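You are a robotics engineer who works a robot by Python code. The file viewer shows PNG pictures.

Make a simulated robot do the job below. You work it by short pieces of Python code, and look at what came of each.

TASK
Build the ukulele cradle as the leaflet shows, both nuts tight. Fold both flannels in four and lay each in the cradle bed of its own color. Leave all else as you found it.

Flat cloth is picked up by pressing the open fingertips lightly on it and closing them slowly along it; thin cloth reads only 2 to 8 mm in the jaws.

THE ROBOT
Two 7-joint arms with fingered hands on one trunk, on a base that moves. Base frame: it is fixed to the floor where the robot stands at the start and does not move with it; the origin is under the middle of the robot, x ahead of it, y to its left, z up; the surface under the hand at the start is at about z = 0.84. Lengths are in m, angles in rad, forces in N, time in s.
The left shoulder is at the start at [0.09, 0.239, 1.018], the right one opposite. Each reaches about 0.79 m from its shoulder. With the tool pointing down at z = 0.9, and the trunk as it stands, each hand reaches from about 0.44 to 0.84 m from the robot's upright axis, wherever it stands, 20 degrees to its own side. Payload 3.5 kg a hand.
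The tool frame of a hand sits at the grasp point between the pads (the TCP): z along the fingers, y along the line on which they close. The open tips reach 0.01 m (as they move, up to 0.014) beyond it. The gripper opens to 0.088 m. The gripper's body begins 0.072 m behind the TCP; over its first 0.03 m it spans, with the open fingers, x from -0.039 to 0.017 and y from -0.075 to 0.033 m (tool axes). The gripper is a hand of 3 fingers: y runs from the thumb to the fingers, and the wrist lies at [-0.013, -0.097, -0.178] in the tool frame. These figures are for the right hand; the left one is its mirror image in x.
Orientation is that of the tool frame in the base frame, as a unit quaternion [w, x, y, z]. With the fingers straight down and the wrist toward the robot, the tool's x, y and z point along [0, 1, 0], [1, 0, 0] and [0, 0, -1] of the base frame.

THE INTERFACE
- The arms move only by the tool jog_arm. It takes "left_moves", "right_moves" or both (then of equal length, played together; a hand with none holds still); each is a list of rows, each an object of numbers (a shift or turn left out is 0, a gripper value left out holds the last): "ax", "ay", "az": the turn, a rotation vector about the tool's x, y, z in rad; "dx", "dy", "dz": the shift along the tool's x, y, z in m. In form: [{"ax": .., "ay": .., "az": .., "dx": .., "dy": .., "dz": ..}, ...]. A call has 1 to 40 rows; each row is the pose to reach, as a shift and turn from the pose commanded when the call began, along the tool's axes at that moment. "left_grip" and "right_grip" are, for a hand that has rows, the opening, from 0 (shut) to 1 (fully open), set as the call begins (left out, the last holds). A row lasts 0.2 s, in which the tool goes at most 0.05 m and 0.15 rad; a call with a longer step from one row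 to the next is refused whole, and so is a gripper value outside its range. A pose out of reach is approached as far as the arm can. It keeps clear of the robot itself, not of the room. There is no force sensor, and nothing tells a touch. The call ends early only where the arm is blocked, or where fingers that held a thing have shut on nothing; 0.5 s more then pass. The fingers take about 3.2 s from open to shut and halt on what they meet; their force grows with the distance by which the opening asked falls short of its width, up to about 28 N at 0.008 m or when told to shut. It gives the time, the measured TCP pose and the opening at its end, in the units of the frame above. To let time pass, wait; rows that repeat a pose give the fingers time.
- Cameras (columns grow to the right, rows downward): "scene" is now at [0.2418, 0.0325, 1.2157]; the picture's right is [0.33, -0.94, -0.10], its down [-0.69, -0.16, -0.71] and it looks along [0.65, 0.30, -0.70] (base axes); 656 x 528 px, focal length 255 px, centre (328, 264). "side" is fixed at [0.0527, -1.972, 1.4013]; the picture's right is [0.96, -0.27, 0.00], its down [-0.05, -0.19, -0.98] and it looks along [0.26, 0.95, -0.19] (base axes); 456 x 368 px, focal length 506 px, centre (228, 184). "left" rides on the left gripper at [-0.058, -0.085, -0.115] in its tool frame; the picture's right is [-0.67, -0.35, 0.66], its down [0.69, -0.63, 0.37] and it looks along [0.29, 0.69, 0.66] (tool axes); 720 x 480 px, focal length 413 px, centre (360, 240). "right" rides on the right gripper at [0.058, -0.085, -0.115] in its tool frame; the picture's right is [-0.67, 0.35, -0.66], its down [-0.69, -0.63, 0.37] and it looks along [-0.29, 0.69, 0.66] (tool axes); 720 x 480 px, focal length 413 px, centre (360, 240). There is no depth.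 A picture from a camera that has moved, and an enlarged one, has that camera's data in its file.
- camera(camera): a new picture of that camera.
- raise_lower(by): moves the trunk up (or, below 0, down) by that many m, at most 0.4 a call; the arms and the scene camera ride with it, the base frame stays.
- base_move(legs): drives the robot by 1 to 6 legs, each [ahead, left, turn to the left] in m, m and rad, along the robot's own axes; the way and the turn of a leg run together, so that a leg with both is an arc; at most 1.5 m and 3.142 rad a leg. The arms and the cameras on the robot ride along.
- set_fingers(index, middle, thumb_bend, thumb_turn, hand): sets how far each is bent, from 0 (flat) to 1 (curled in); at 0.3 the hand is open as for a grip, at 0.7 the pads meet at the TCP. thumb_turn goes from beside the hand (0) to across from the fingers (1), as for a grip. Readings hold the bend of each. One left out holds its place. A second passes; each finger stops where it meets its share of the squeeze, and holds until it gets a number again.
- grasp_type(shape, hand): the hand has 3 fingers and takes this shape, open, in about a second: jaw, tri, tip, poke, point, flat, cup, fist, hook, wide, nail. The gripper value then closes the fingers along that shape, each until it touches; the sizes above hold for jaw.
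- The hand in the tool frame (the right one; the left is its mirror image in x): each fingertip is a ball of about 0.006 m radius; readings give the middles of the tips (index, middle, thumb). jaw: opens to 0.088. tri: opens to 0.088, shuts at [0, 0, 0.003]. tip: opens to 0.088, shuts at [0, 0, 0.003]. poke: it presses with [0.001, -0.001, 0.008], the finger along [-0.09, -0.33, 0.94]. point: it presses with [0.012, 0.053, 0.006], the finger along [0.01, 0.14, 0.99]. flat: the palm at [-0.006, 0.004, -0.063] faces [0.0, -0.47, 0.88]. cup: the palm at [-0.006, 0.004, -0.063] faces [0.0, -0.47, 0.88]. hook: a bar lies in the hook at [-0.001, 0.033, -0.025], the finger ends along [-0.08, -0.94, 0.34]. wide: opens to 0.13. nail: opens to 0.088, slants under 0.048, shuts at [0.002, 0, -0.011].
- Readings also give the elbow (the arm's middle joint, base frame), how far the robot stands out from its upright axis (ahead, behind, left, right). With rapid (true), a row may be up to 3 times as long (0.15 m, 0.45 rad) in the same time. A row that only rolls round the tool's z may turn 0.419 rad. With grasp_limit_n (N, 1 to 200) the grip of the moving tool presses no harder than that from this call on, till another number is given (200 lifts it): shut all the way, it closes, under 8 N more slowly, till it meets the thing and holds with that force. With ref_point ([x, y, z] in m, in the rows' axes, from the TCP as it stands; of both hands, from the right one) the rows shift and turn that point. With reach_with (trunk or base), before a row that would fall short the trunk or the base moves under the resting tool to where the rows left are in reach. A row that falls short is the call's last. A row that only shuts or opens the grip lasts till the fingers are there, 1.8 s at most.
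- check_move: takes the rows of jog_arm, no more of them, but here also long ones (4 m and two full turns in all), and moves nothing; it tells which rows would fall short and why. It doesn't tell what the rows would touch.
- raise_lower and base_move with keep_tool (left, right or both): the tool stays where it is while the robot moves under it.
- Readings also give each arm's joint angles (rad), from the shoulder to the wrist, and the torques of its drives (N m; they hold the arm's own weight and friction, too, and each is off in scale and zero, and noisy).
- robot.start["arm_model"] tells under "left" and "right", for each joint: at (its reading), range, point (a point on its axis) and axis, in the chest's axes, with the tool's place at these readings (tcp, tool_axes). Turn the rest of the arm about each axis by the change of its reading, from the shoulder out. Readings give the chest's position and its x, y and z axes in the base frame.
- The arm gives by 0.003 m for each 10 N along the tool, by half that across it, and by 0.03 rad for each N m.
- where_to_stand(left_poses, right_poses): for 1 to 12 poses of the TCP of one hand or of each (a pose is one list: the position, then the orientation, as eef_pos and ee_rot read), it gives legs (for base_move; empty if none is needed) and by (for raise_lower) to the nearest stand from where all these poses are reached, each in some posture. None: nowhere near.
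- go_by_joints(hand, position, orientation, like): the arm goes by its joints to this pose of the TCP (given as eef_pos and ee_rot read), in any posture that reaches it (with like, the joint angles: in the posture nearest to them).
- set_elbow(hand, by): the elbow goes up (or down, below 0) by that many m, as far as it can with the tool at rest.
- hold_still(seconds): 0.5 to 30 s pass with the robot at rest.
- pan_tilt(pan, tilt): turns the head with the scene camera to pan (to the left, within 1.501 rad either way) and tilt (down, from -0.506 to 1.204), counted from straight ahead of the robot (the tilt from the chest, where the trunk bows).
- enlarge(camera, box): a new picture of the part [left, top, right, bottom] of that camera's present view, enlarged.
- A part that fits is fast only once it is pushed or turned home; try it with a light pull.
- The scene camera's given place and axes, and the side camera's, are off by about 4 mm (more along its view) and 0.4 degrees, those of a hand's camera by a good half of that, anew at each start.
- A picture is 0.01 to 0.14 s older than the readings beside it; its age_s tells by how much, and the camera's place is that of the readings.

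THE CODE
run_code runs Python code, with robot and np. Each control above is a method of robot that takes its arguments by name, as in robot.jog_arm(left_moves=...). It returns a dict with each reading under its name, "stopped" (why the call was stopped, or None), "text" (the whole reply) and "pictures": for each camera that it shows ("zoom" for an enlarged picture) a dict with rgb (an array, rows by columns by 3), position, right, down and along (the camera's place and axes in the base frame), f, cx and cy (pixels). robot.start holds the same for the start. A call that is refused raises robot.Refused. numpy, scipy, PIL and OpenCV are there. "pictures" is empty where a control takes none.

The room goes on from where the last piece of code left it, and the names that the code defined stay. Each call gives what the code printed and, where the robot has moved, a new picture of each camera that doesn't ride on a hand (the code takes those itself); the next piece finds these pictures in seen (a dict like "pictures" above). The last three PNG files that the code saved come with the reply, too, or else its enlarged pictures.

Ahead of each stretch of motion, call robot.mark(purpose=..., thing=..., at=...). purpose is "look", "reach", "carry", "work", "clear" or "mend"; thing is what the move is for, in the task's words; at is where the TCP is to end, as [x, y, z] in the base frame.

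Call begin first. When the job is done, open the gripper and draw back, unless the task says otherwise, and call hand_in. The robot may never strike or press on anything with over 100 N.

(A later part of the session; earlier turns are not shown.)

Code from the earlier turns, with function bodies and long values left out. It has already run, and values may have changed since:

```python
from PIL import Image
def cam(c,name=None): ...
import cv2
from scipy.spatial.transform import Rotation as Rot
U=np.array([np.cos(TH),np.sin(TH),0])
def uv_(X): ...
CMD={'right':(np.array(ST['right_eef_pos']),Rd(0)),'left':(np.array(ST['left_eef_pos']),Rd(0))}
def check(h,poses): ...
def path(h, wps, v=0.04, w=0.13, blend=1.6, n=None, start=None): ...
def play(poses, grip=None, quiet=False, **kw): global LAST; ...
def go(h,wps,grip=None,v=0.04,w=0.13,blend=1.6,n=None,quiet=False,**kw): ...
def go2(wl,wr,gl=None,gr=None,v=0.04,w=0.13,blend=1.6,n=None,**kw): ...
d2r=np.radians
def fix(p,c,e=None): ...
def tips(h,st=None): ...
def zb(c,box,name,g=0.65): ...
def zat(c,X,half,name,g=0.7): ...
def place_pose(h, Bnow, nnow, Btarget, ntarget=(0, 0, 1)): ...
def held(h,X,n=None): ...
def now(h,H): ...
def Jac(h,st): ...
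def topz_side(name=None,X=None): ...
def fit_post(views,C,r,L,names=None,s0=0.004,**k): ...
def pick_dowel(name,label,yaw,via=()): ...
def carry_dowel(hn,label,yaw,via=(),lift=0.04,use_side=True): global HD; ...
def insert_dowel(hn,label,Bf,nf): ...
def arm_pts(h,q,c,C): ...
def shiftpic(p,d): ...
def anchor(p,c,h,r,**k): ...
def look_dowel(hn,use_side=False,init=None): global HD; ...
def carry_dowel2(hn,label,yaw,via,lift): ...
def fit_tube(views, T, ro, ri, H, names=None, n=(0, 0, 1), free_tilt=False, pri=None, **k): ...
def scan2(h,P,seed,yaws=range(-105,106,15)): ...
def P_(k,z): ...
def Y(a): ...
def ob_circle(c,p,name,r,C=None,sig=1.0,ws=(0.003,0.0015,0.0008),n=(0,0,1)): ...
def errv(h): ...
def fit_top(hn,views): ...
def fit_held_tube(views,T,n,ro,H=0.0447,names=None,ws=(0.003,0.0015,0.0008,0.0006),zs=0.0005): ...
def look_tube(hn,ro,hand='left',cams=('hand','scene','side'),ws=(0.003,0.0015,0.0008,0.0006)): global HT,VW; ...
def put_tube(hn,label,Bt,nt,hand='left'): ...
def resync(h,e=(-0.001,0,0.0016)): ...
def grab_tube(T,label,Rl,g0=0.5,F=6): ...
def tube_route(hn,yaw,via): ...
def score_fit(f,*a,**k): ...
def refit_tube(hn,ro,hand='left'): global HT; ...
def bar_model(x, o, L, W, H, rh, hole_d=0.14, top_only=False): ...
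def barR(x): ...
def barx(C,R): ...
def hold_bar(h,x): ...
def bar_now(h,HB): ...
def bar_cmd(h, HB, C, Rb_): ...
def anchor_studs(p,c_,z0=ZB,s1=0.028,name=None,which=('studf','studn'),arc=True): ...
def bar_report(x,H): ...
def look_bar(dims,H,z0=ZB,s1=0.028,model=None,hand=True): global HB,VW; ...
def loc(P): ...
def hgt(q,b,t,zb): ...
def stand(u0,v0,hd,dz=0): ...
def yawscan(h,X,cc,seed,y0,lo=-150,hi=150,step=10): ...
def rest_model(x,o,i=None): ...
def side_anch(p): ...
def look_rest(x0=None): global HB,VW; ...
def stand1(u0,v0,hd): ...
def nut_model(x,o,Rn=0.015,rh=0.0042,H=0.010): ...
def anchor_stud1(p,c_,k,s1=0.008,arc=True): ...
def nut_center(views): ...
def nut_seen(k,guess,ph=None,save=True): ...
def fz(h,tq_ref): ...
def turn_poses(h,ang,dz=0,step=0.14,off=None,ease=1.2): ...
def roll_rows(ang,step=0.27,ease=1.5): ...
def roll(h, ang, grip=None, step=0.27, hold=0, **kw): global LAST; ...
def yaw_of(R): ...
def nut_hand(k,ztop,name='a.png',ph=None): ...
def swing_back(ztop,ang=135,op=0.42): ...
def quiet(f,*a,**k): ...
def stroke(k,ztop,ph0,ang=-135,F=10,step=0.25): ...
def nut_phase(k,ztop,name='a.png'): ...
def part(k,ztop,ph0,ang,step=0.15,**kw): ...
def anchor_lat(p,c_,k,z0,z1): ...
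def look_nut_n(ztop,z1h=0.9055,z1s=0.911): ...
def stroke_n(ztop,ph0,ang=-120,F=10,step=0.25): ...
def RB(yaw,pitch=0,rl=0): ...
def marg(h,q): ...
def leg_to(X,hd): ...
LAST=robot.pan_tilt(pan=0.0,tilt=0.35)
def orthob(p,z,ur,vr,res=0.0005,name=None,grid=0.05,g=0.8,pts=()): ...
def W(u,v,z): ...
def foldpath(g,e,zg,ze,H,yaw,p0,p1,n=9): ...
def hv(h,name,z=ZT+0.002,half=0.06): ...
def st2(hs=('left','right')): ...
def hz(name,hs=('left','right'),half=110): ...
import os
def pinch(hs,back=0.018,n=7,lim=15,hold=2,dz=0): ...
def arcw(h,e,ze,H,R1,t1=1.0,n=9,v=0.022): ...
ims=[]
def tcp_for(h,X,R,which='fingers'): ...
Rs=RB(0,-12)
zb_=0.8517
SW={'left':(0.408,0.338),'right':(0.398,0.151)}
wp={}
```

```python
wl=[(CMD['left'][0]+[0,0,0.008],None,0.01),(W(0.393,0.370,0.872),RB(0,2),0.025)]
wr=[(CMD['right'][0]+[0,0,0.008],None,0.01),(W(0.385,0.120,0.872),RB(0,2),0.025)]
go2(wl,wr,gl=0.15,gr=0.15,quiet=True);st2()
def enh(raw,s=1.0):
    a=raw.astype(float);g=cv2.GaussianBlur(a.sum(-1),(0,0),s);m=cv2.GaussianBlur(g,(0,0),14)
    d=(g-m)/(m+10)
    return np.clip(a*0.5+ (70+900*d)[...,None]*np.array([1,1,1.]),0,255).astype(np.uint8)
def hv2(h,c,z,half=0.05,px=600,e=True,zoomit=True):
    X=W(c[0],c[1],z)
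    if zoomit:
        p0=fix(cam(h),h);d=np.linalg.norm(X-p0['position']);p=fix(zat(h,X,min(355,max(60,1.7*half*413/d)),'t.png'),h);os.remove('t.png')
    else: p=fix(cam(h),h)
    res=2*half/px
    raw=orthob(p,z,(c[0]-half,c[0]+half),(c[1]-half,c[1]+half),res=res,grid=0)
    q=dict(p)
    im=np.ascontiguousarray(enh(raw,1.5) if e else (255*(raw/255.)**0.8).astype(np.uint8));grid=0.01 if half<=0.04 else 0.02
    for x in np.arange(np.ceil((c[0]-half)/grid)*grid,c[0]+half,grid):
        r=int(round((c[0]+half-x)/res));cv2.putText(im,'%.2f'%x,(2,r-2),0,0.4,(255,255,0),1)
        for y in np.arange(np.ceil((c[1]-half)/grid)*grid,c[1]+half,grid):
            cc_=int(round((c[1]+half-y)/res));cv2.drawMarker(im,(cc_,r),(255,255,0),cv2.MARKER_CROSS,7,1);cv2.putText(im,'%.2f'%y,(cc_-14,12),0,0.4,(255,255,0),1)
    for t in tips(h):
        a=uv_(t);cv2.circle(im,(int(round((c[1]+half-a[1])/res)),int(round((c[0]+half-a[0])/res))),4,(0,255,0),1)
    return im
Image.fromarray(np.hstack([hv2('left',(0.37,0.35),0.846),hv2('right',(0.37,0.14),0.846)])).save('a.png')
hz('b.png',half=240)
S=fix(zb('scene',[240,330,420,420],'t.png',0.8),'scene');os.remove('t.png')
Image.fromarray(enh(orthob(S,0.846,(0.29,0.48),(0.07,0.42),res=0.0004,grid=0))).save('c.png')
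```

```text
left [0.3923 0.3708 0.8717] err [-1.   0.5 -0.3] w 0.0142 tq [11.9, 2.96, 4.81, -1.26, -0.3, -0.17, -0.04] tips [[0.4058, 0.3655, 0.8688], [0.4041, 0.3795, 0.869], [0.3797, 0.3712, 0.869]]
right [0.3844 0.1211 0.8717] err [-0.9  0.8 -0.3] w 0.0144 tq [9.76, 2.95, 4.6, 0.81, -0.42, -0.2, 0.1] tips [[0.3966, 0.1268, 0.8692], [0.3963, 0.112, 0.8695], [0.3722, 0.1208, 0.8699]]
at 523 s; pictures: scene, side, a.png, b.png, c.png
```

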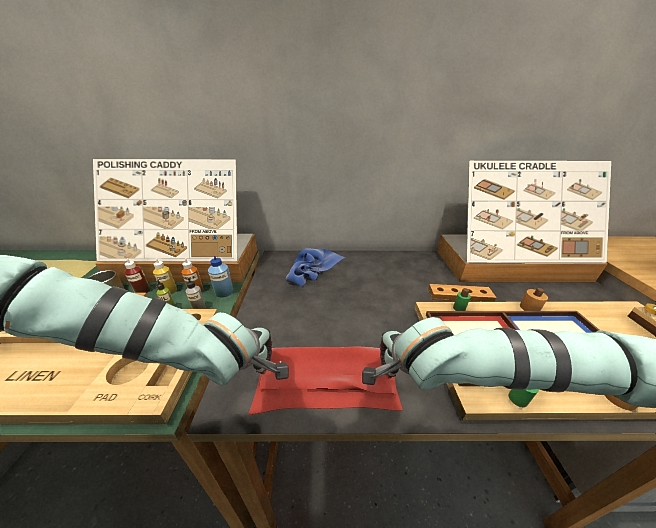

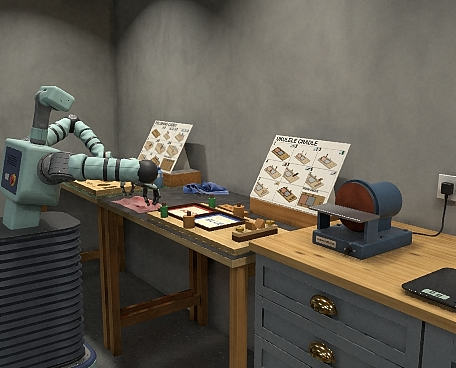

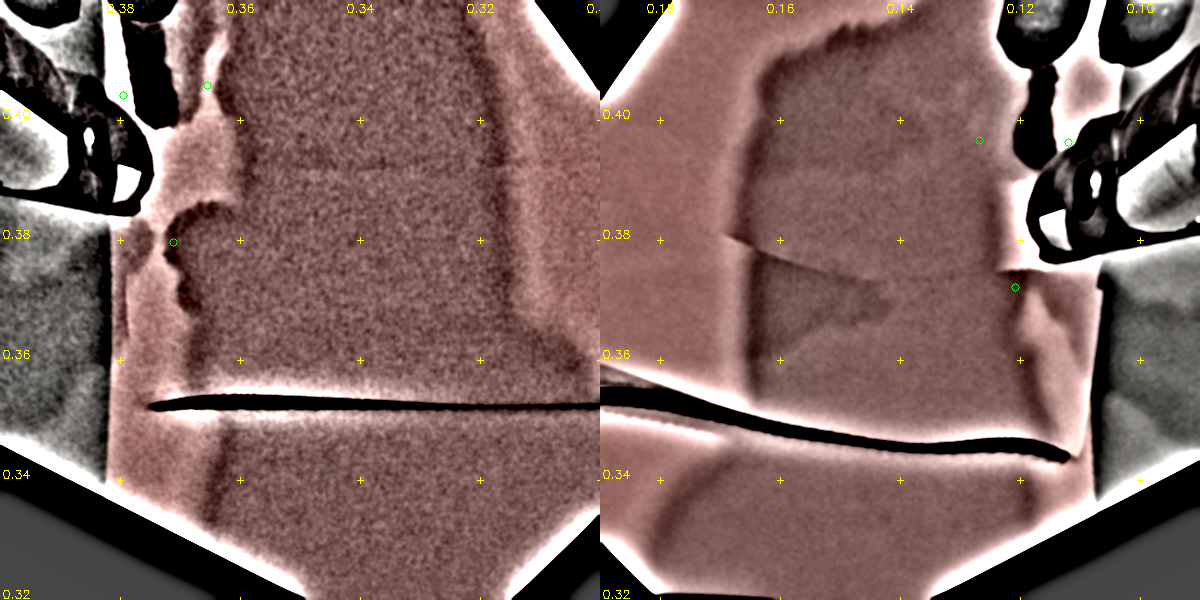

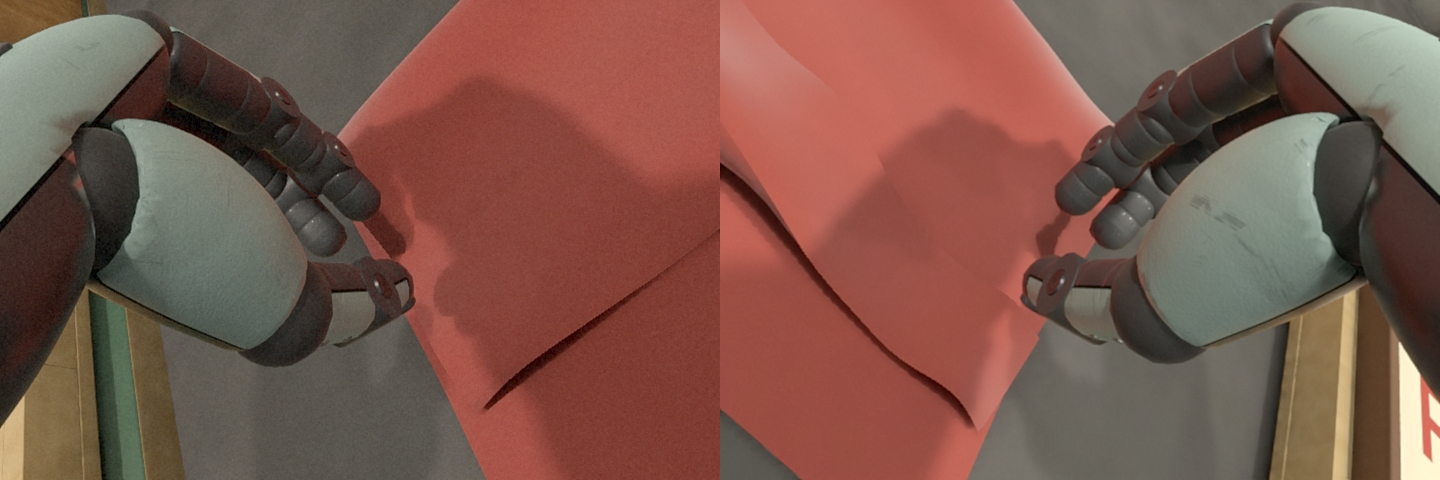

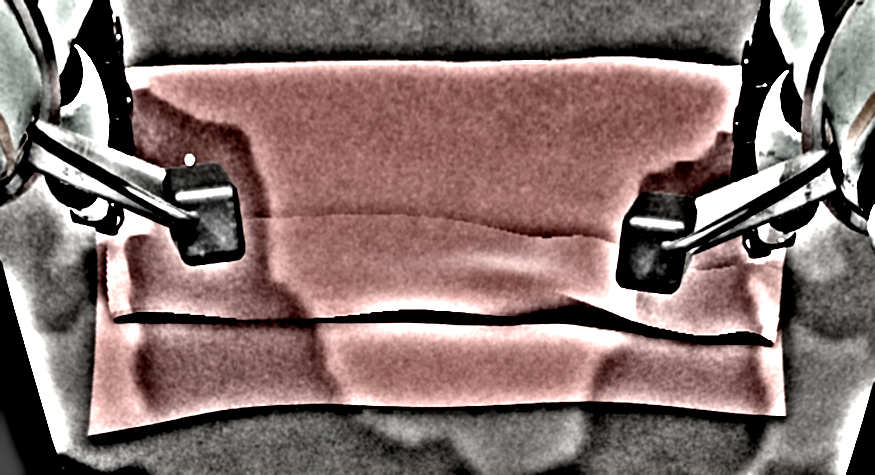

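```python
R_=RB(0,0)
TH_={'left':(0.3875,0.367),'right':(0.371,0.121)}
wp={}
for h in TH_:
    p=tcp_for(h,W(*TH_[h],0.8492),R_,'thumb');wp[h]=[(p+[0,0,0.008],R_,0.012),(p,None,0.006)]
go2(wp['left'],wp['right'],quiet=True);st2()
hz('b.png',half=140)
```

```text
left [0.3998 0.3669 0.8524] err [-0.5  0.1  1. ] w 0.0134 tq [10.51, 2.19, 3.78, -1.01, 0.16, 0.18, -0.06] tips [[0.4132, 0.3616, 0.849], [0.4115, 0.3756, 0.8493], [0.3871, 0.3674, 0.8502]]
right [0.3826 0.1219 0.8523] err [-0.9  0.3  1.7] w 0.0146 tq [8.8, 3.01, 3.84, 0.58, 0.09, -0.08, -0.1] tips [[0.3947, 0.1276, 0.8494], [0.396, 0.1133, 0.8495], [0.3703, 0.1216, 0.8509]]
at 524 s; pictures: scene, side, b.png
```

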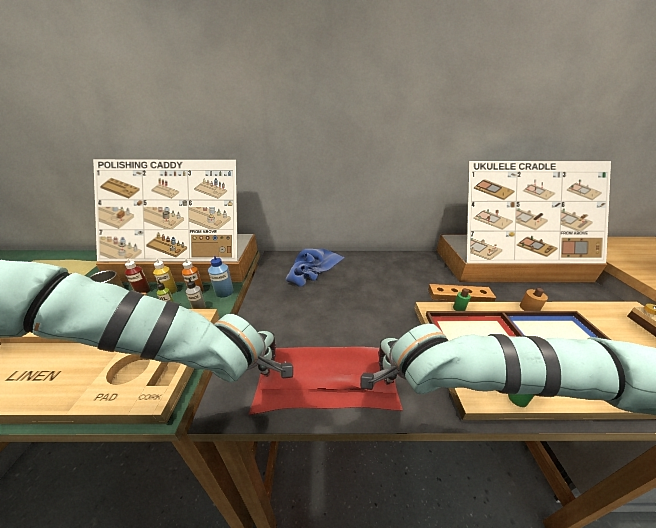

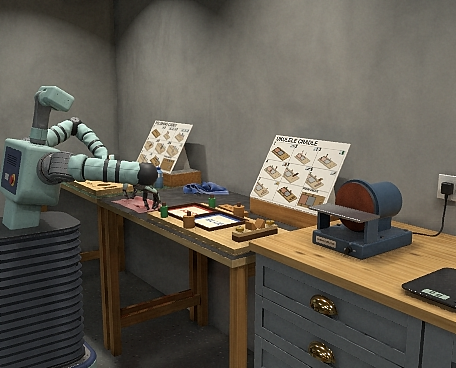

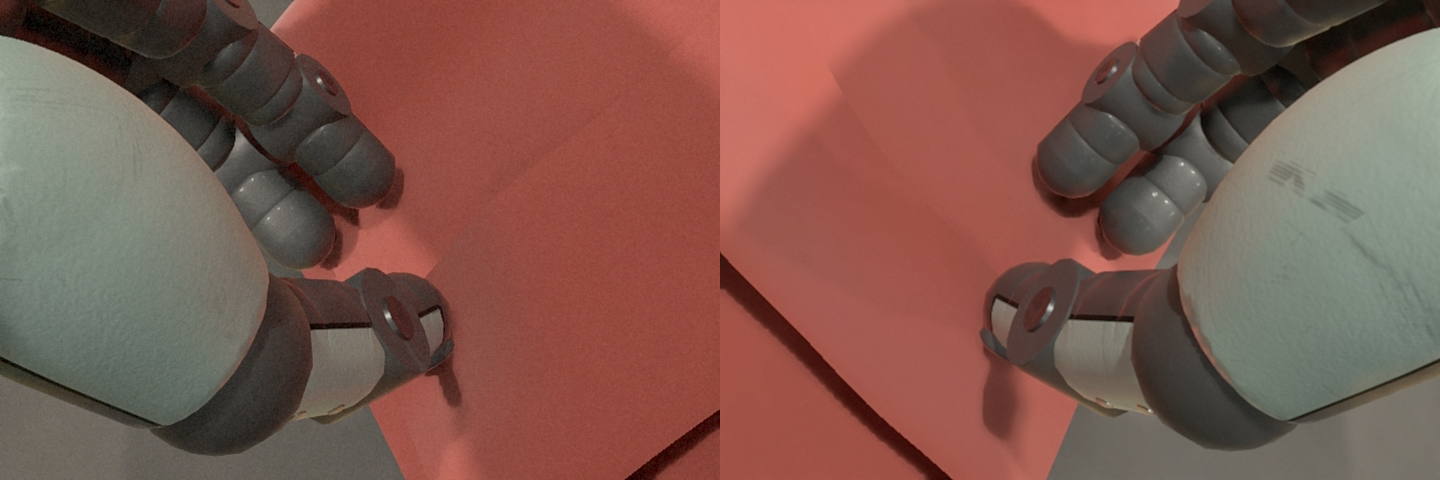

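```python
def spread(hs,w1,dp=0,dz=0,anchor=1.0):
    P={};G={}
    w1d=w1 if isinstance(w1,dict) else {h:w1 for h in hs}
    N=int(np.ceil(max((w1d[h]-LAST[h+'_grip_width'])/0.0055 for h in hs)))+1
    for h in hs:
        p,R=CMD[h];d=R[:,1].copy();d[2]=0;d/=np.linalg.norm(d);dw=w1d[h]-LAST[h+'_grip_width'];n=dw/0.0055
        P[h]=[]
        for k in range(1,N+1):
            t=min(1,k/n);P[h].append((p-d*anchor*dw/2*t+np.array([0,0,dz*t]),R@Rot.from_rotvec([-d2r(dp)*t,0,0]).as_matrix()))
        G[h]=w1d[h]/0.088
    return play(P,G,True)
spread(['left','right'],0.048,dp=1.6,dz=0.0002);st2()
hz('a.png',half=240)
zb('scene',[220,280,440,457],'b.png',0.8)
zat('side',W(0.40,0.245,0.87),45,'c.png');None
```

```text
left [0.382  0.367  0.8528] err [-1.   0.1  1.2] w 0.0331 tq [10.25, 2.8, 3.65, -1.09, -0.22, -0.13, -0.04] tips [[0.3994, 0.3624, 0.8502], [0.403, 0.3754, 0.8503], [0.356, 0.3668, 0.8496]]
right [0.3662 0.1228 0.8524] err [-0.9  1.3  1.6] w 0.0547 tq [8.39, 2.69, 3.04, 0.98, 0.24, -0.02, -0.06] tips [[0.3964, 0.1277, 0.8506], [0.397, 0.1143, 0.8498], [0.3277, 0.1221, 0.8492]]
at 527 s; pictures: scene, side, a.png, b.png, c.png
```

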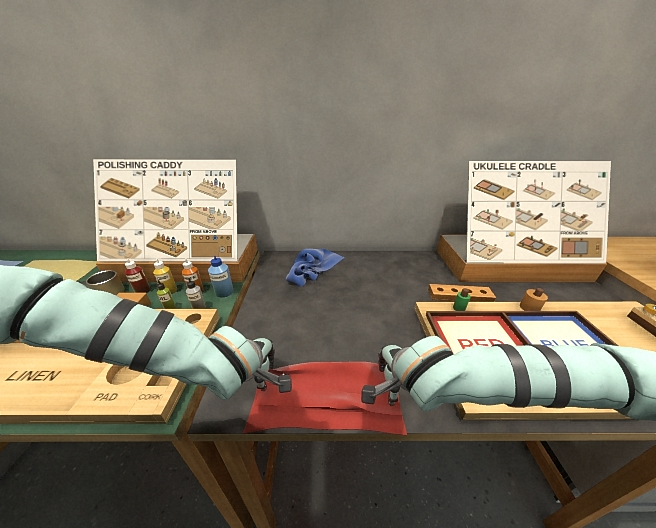

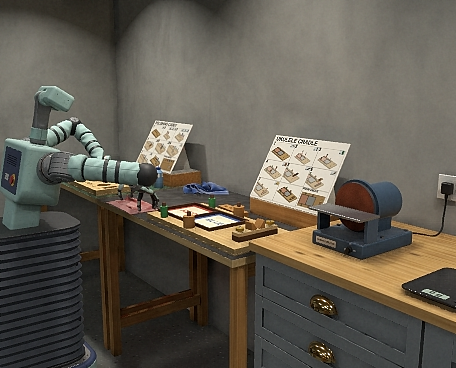

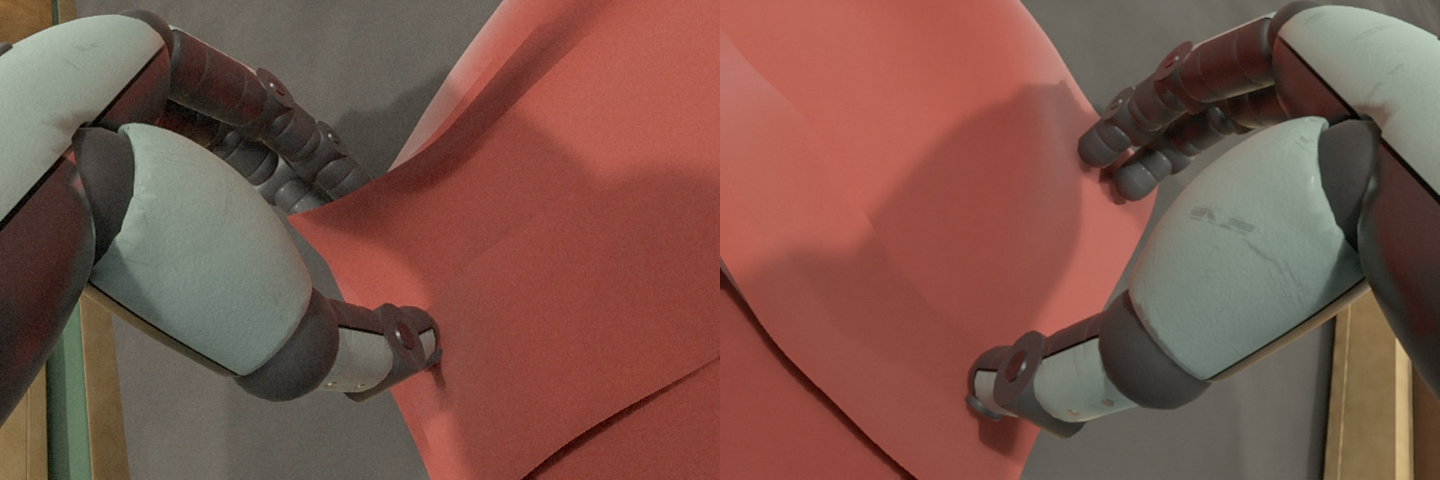

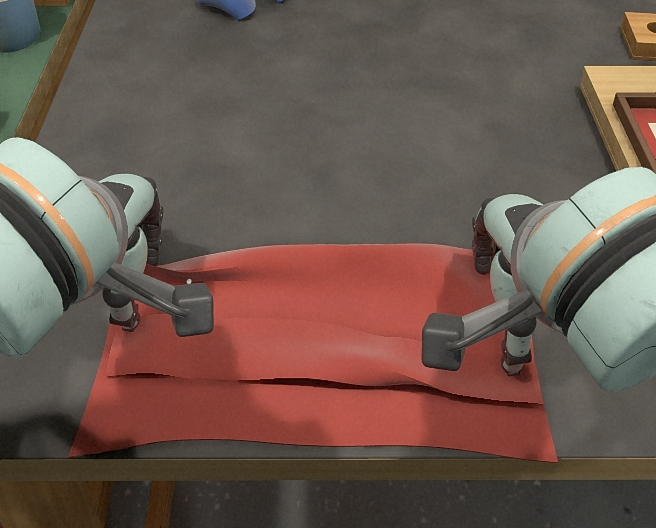

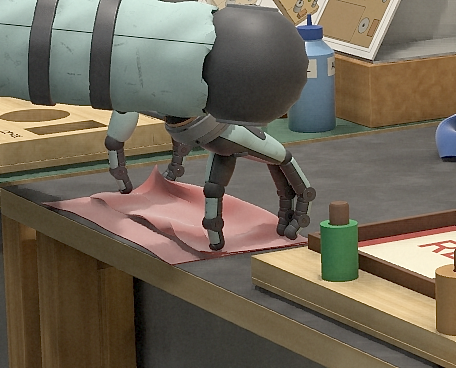

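```python
robot.mark(purpose='mend',thing='red flannel',at=W(0.315,0.125,0.865).tolist())
pl0,Rl0=CMD['left'];pr0,Rr0=CMD['right']
wl=[(pl0+0.026*U,None,0.012),(pl0+0.028*U+[0,0,0.035],None,0.02),(W(0.325,0.365,0.885),RB(-90,0))]
wr=[(pr0+0.026*U,None,0.012),(pr0+0.028*U+[0,0,0.035],None,0.02),(W(0.325,0.127,0.885),RB(90,0))]
for h,w_,y,v in (('left',wl,-90,0.36),('right',wr,90,0.13)):
    print(check(h,path(h,w_+[(W(0.31,v,0.85),None),(W(0.36,v,1.135),None),(W(0.51,v,0.99),None),(W(0.375,v,0.855),None)],v=0.049,w=0.145)))
go2(wl[:2],wr[:2],quiet=True)
go2(wl[2:],wr[2:],gl=0.275,gr=0.275,w=0.145,quiet=True);st2()
print(LAST['left_joint angles'],LAST['right_joint angles'],uv_(LAST['left_elbow']),uv_(LAST['right_elbow']))
Image.fromarray(np.hstack([hv2('left',(0.33,0.36),0.842,e=False),hv2('right',(0.33,0.13),0.842,e=False)])).save('a.png')
S=fix(zb('scene',[220,300,440,477],'b.png',0.8),'scene')
orthob(S,0.843,(0.26,0.50),(0.05,0.45),name='c.png');None
```

```text
every row is in reach
left fingertips at the last pose, as now bent (base frame): [[0.219, 0.455, 0.852], [0.233, 0.457, 0.852], [0.208, 0.497, 0.853]]
every row is in reach
right fingertips at the last pose, as now bent (base frame): [[0.286, 0.285, 0.852], [0.299, 0.29, 0.852], [0.315, 0.223, 0.853]]
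left [0.3247 0.366  0.8853] err [-0.7  0.8  0.3] w 0.0238 tq [10.49, 2.63, 5.26, -1.64, 0.13, 0.32, 0.03] tips [[0.3198, 0.3487, 0.8818], [0.3345, 0.348, 0.8826], [0.3253, 0.3845, 0.8841]]
right [0.3245 0.1284 0.8853] err [-1.   1.1  0.3] w 0.0228 tq [9.87, 4.06, 4.79, 0.57, 0.15, 0.22, 0.07] tips [[0.3193, 0.1463, 0.8825], [0.3338, 0.1471, 0.8813], [0.3251, 0.1095, 0.8825]]
[1.812, 1.244, -1.723, 1.977, 2.381, -0.777, -0.621] [1.306, 1.168, -1.059, 1.972, 2.155, -1.164, -0.281] [0.1772 0.6814 1.169 ] [ 0.1731 -0.2076  1.072 ]
at 531 s; pictures: scene, side, a.png, b.png, c.png
```

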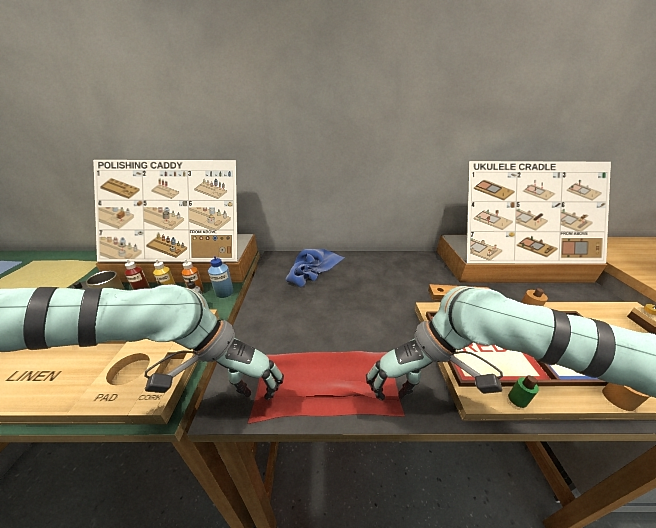

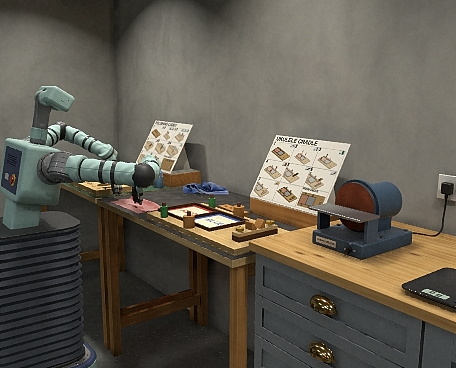

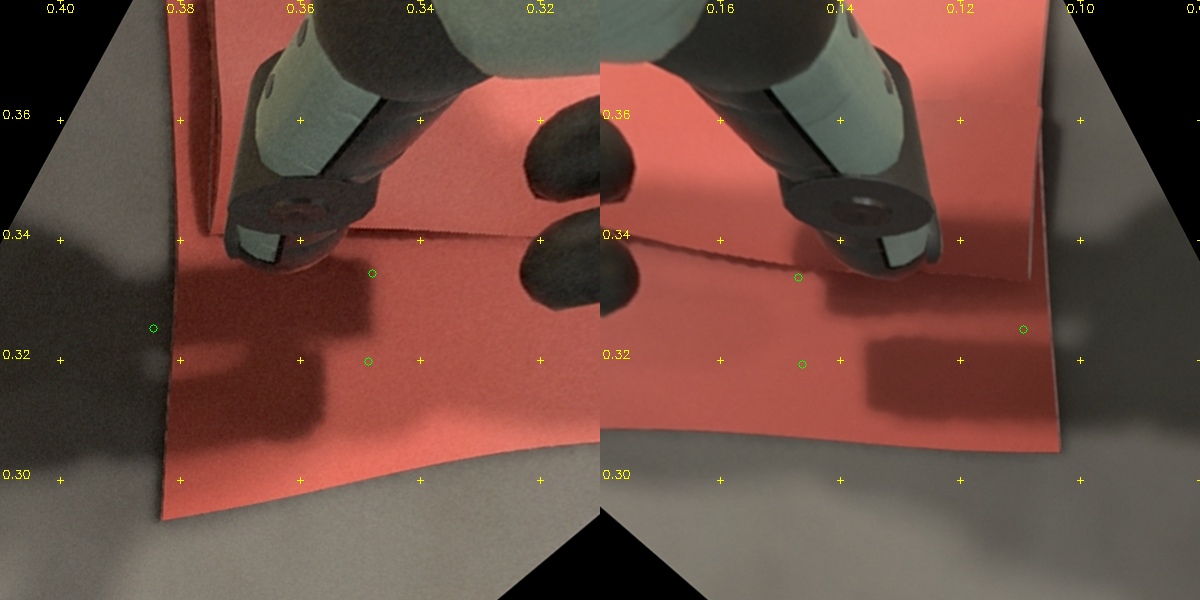

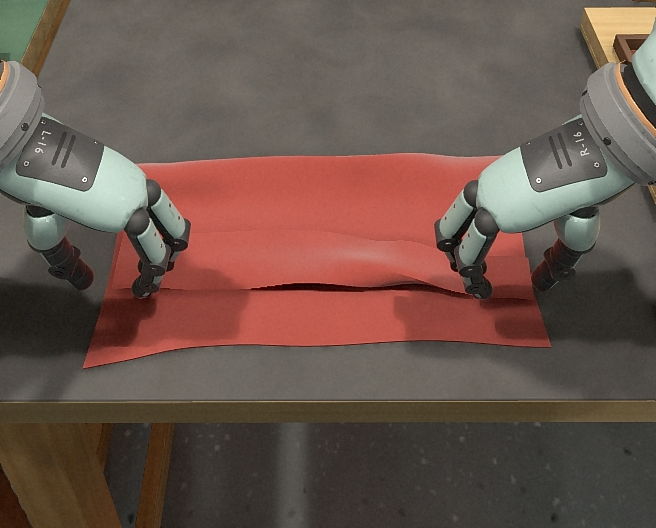

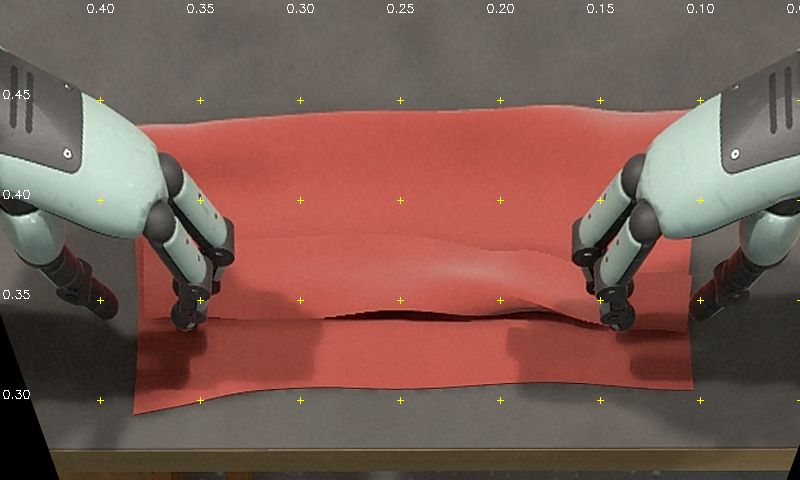

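```python
def press_at(T,Rs,ztip,via=0.012,v=0.025):
    # T: {hand:(u,v)} of the thumb tip
    wp={}
    for h in T:
        d=(LAST[h+'_grip_width']+0.0135)/2
        p=W(*T[h],0)+Rs[h][:,1]*d;p[2]=(ztip[h] if isinstance(ztip,dict) else ztip)+0.0026
        wp[h]=[(p+[0,0,via],Rs[h],v),(p,None,0.007)]
    if len(wp)==2: return go2(wp['left'],wp['right'],quiet=True)
    return go(h,wp[h],quiet=True)
robot.mark(purpose='mend',thing='red flannel',at=W(0.316,0.125,0.85).tolist())
press_at({'left':(0.3035,0.3795),'right':(0.3145,0.1065)},{'left':RB(-80,1.5),'right':RB(87,1.5)},0.8470);st2()
hz('a.png',half=130)
pinch(['left','right'],back=-0.011,n=4,hold=2);st2()
hz('b.png',half=130)
zb('scene',[220,330,440,457],'c.png',0.8);None
```

```text
left [0.3064 0.3617 0.8512] err [-0.5  0.4  1.6] w 0.024 tq [8.67, 1.56, 4.12, -0.74, 0.15, 0.08, -0.05] tips [[0.3046, 0.3437, 0.8482], [0.3192, 0.3455, 0.849], [0.3038, 0.3799, 0.8495]]
right [0.3145 0.1257 0.8514] err [-1.3  0.6  1.8] w 0.0228 tq [8.08, 3.94, 3.21, 0.9, 0.03, -0.11, 0.0] tips [[0.3103, 0.1439, 0.849], [0.3248, 0.1439, 0.8478], [0.3147, 0.1072, 0.8471]]
left [0.3081 0.3507 0.8513] err [-0.6  0.1  1.7] w 0.0 tq [8.69, 1.55, 3.68, -0.79, 0.05, -0.03, -0.01] tips [[0.3031, 0.349, 0.8487], [0.3165, 0.3533, 0.8477], [0.3088, 0.3539, 0.8479]]
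right [0.3151 0.1366 0.8501] err [-1.2  0.6  0.5] w 0.0 tq [8.88, 4.66, 4.38, 0.92, -0.02, 0.14, 0.02] tips [[0.311, 0.1367, 0.848], [0.3229, 0.1365, 0.8483], [0.317, 0.1352, 0.8482]]
at 535 s; pictures: scene, side, a.png, b.png, c.png
```

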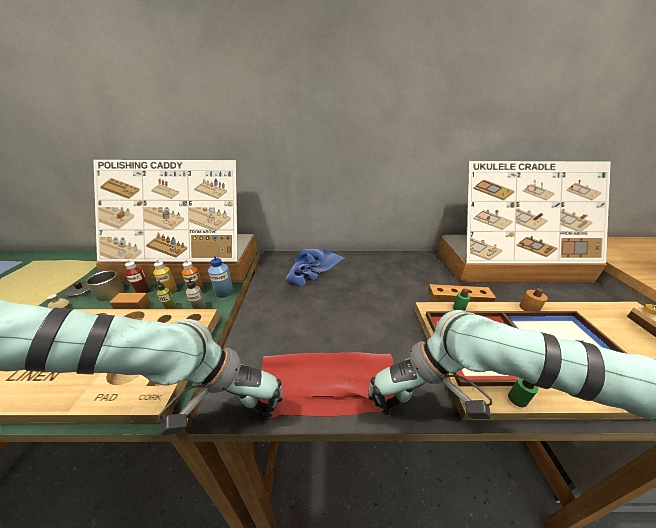

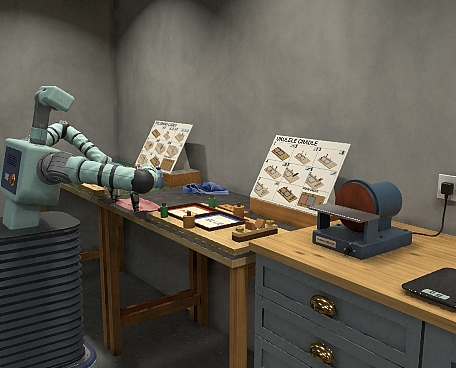

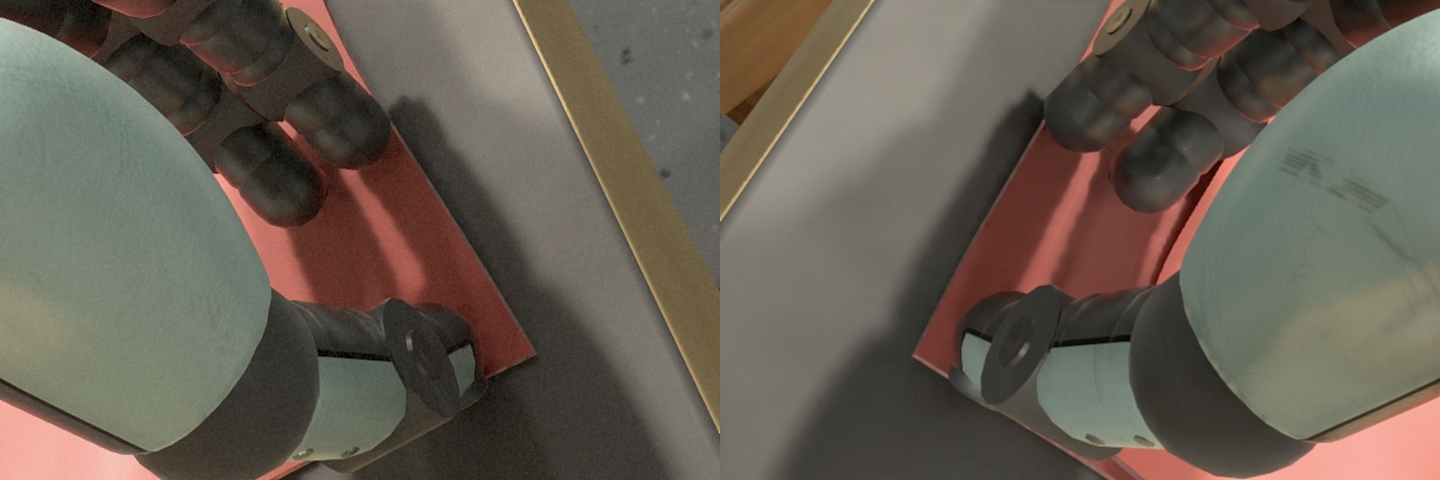

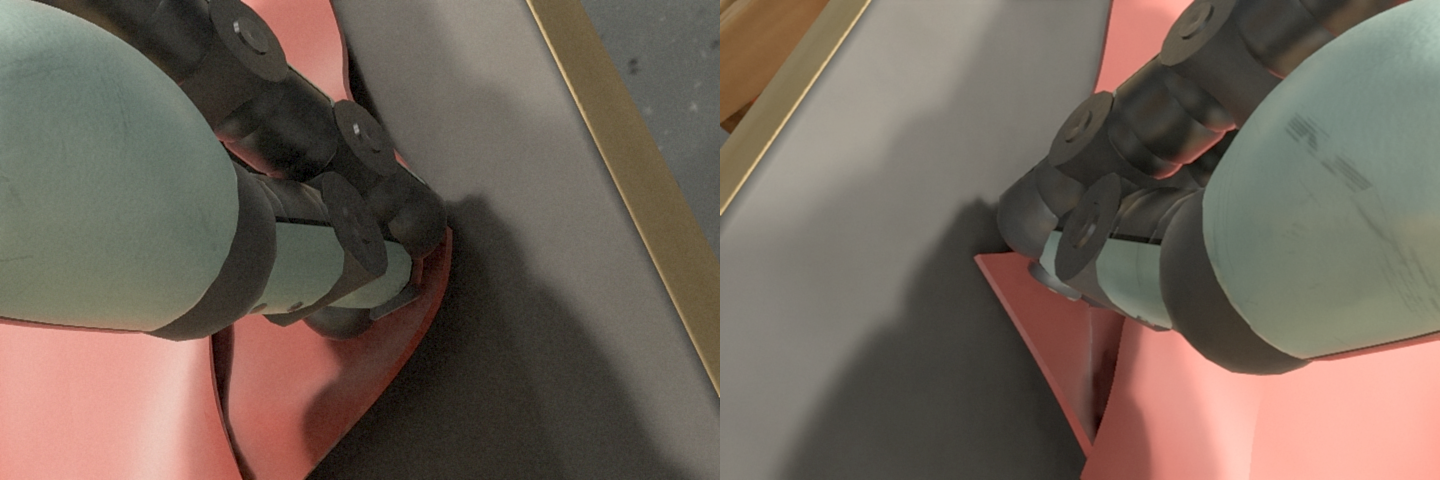

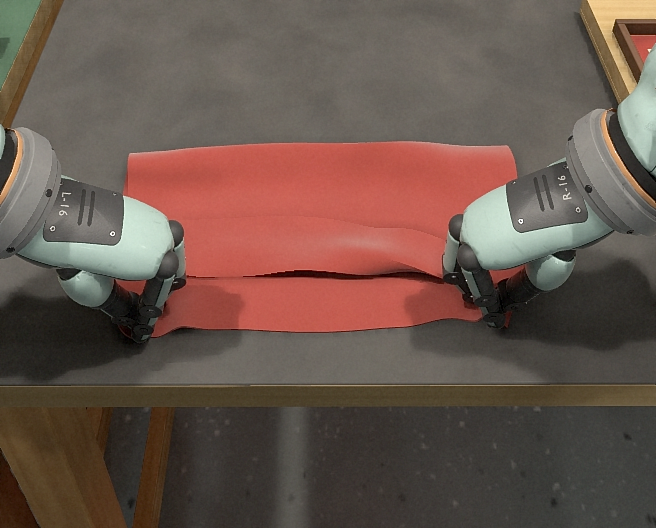

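```python
go2([(CMD['left'][0]+[0,0,0.03]+0.012*U,None,0.012)],[(CMD['right'][0]+[0,0,0.03]+0.012*U,None,0.012)],quiet=True);st2()
hz('b.png',half=170)
zb('scene',[220,330,440,457],'c.png',0.8);zat('side',W(0.36,0.245,0.87),45,'a.png');None
```

```text
left [0.3204 0.3508 0.8794] err [-0.4  0.4 -0.2] w 0.0 tq [10.33, 2.2, 5.33, -1.02, 0.04, 0.34, -0.02] tips [[0.3158, 0.3457, 0.8754], [0.3297, 0.3515, 0.8771], [0.3216, 0.3526, 0.8771]]
right [0.3274 0.1372 0.8794] err [-1.1  1.2 -0.2] w 0.0 tq [9.18, 4.16, 5.09, 0.98, 0.17, 0.24, 0.0] tips [[0.3223, 0.1372, 0.8766], [0.3366, 0.1376, 0.877], [0.3294, 0.1357, 0.8775]]
at 537 s; pictures: scene, side, b.png, c.png, a.png
```

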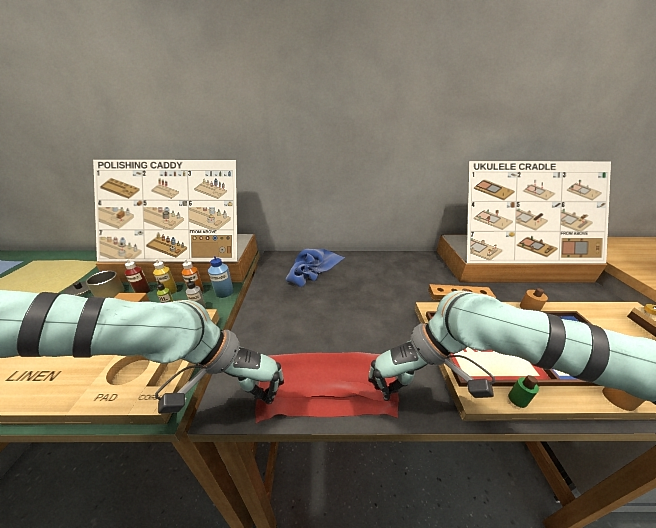

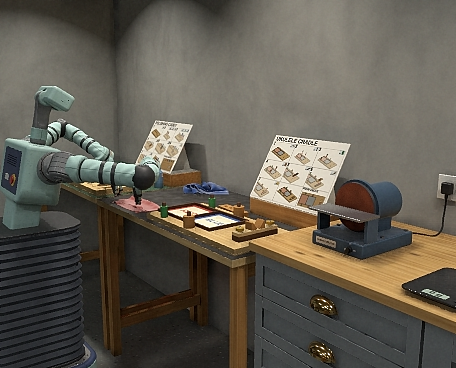

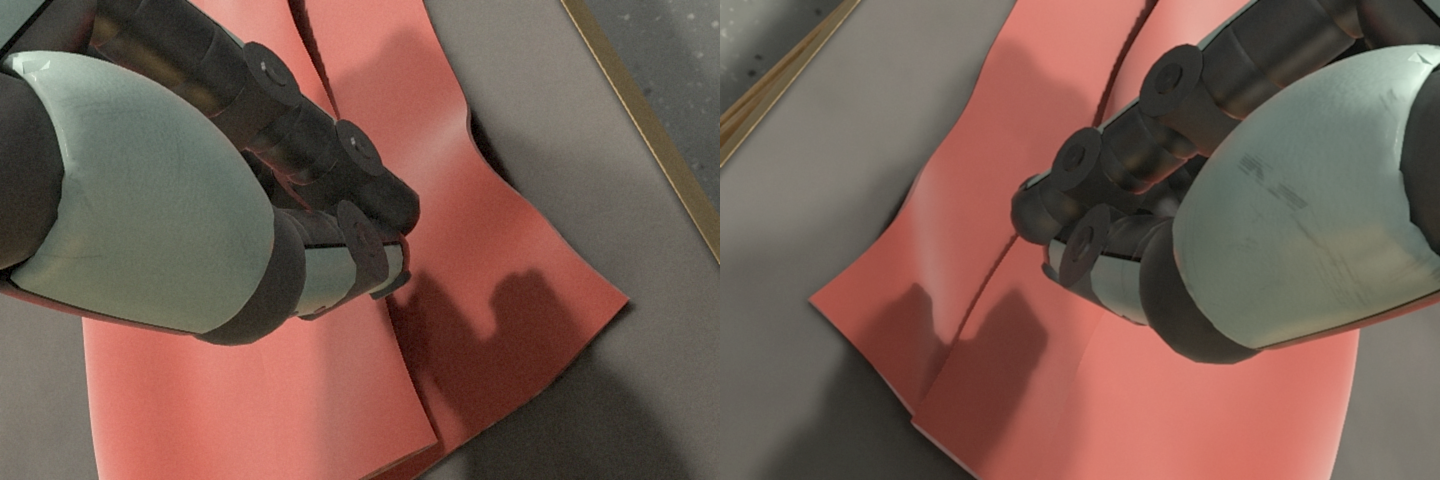

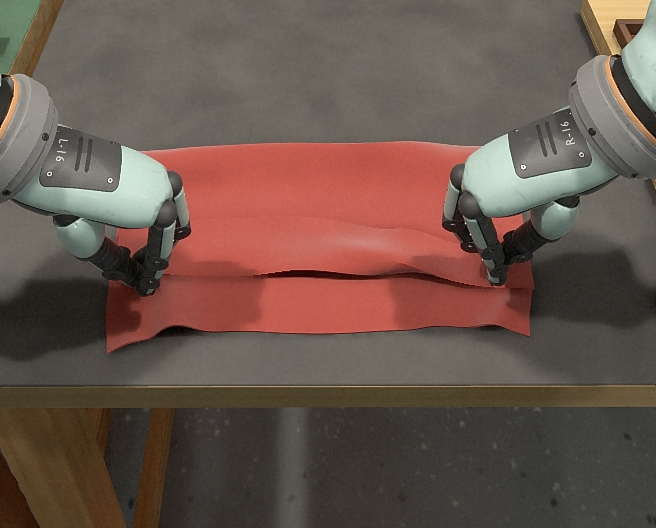

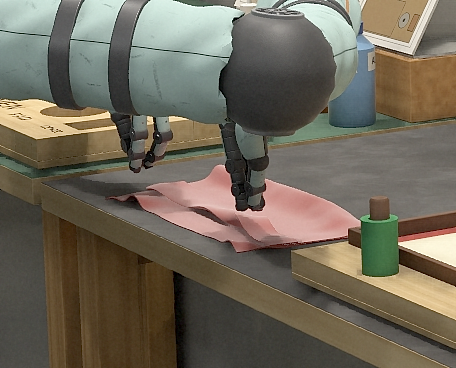

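```python
Image.fromarray(np.hstack([hv2('left',(0.33,0.345),0.842,e=False,half=0.055),hv2('right',(0.33,0.145),0.842,e=False,half=0.055)])).save('a.png')
S=fix(zb('scene',[235,365,420,430],'b.png',0.8),'scene')
orthob(S,0.842,(0.27,0.37),(0.08,0.41),res=0.0003,grid=0.02,name='c.png');None
```

```text
at 537 s; pictures: a.png, b.png, c.png
```

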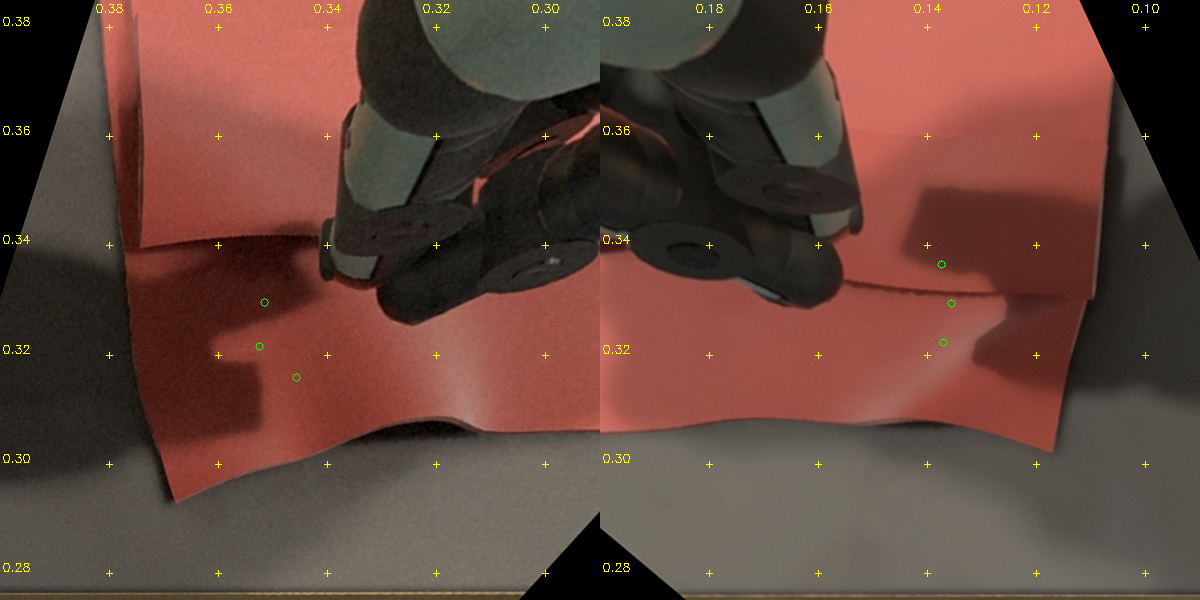

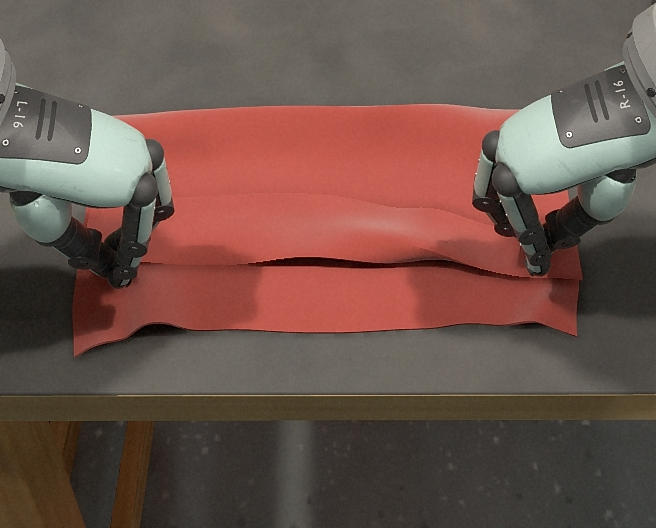

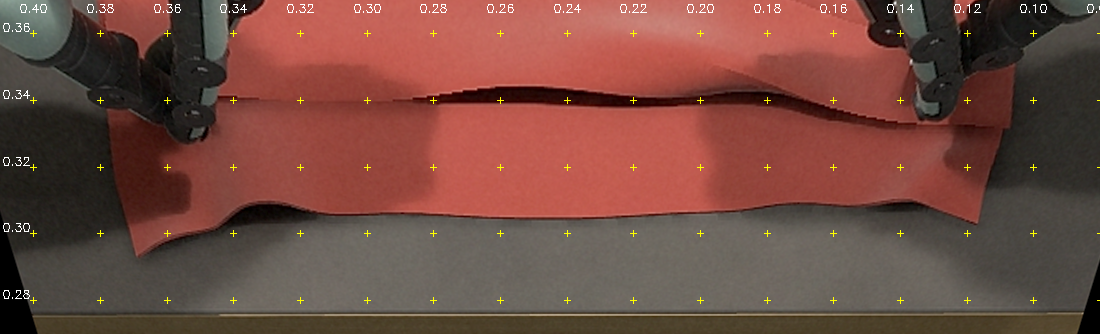

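```python
Rl_,Rr_=RB(-83,0.5),RB(86,0.5)
T={'left':(0.311,0.368),'right':(0.315,0.119)}
wp={}
for h,R_ in (('left',Rl_),('right',Rr_)):
    p=W(*T[h],0)+R_[:,1]*0.030;p[2]=0.8488
    wp[h]=[(p+[0,0,0.016],R_,0.004)]
go2(wp['left'],wp['right'],gl=0.535,gr=0.535,n=10,quiet=True)
go2([(wp['left'][0][0]-[0,0,0.016],None,0.007)],[(wp['right'][0][0]-[0,0,0.016],None,0.007)],quiet=True);st2()
hz('a.png',half=170)
def shut_to(hs,w1,anchor=1.0,dz=0,lim=15,extra=1):
    # anchor=+1: the fingers stay put, -1: the thumb stays put
    P={};G={};N=int(np.ceil(max((LAST[h+'_grip_width']-w1)/0.0055 for h in hs)))+extra
    for h in hs:
        p,R=CMD[h];d=R[:,1].copy();d[2]=0;d/=np.linalg.norm(d);dw=LAST[h+'_grip_width']-w1;n=dw/0.0055
        a=anchor[h] if isinstance(anchor,dict) else anchor
        P[h]=[(p+(d*a*dw/2+np.array([0,0,dz]))*min(1,k/n),R) for k in range(1,N+1)];G[h]=w1/0.088
    return play(P,G,True,grasp_limit_n=lim)
shut_to(['left','right'],0.018,anchor=0.7);st2()
hz('b.png',half=170)
zb('scene',[220,330,440,457],'c.png',0.8);None
```

```text
left [0.3142 0.3384 0.8507] err [-0.4 -0.   1.9] w 0.0473 tq [8.72, 1.67, 3.12, -0.8, -0.09, -0.17, -0.07] tips [[0.3129, 0.3078, 0.8472], [0.3271, 0.311, 0.8476], [0.3103, 0.3686, 0.8481]]
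right [0.3167 0.1502 0.851 ] err [-0.9  1.   2.2] w 0.0475 tq [7.46, 3.37, 3.69, 0.57, -0.15, -0.15, 0.0] tips [[0.3142, 0.1798, 0.8482], [0.329, 0.1794, 0.8479], [0.3154, 0.1204, 0.8477]]
left [0.3153 0.3288 0.8499] err [-0.8  0.5  1.1] w 0.011 tq [9.37, 1.82, 4.0, -1.17, 0.03, -0.17, -0.05] tips [[0.3118, 0.3203, 0.8476], [0.3257, 0.3195, 0.8475], [0.3131, 0.3365, 0.8493]]
right [0.3171 0.1603 0.8504] err [-1.1  0.8  1.6] w 0.0101 tq [8.53, 4.43, 3.57, 0.6, 0.13, -0.26, 0.0] tips [[0.3124, 0.1677, 0.8469], [0.3269, 0.1696, 0.8472], [0.3154, 0.1508, 0.849]]
at 543 s; pictures: scene, side, a.png, b.png, c.png
```

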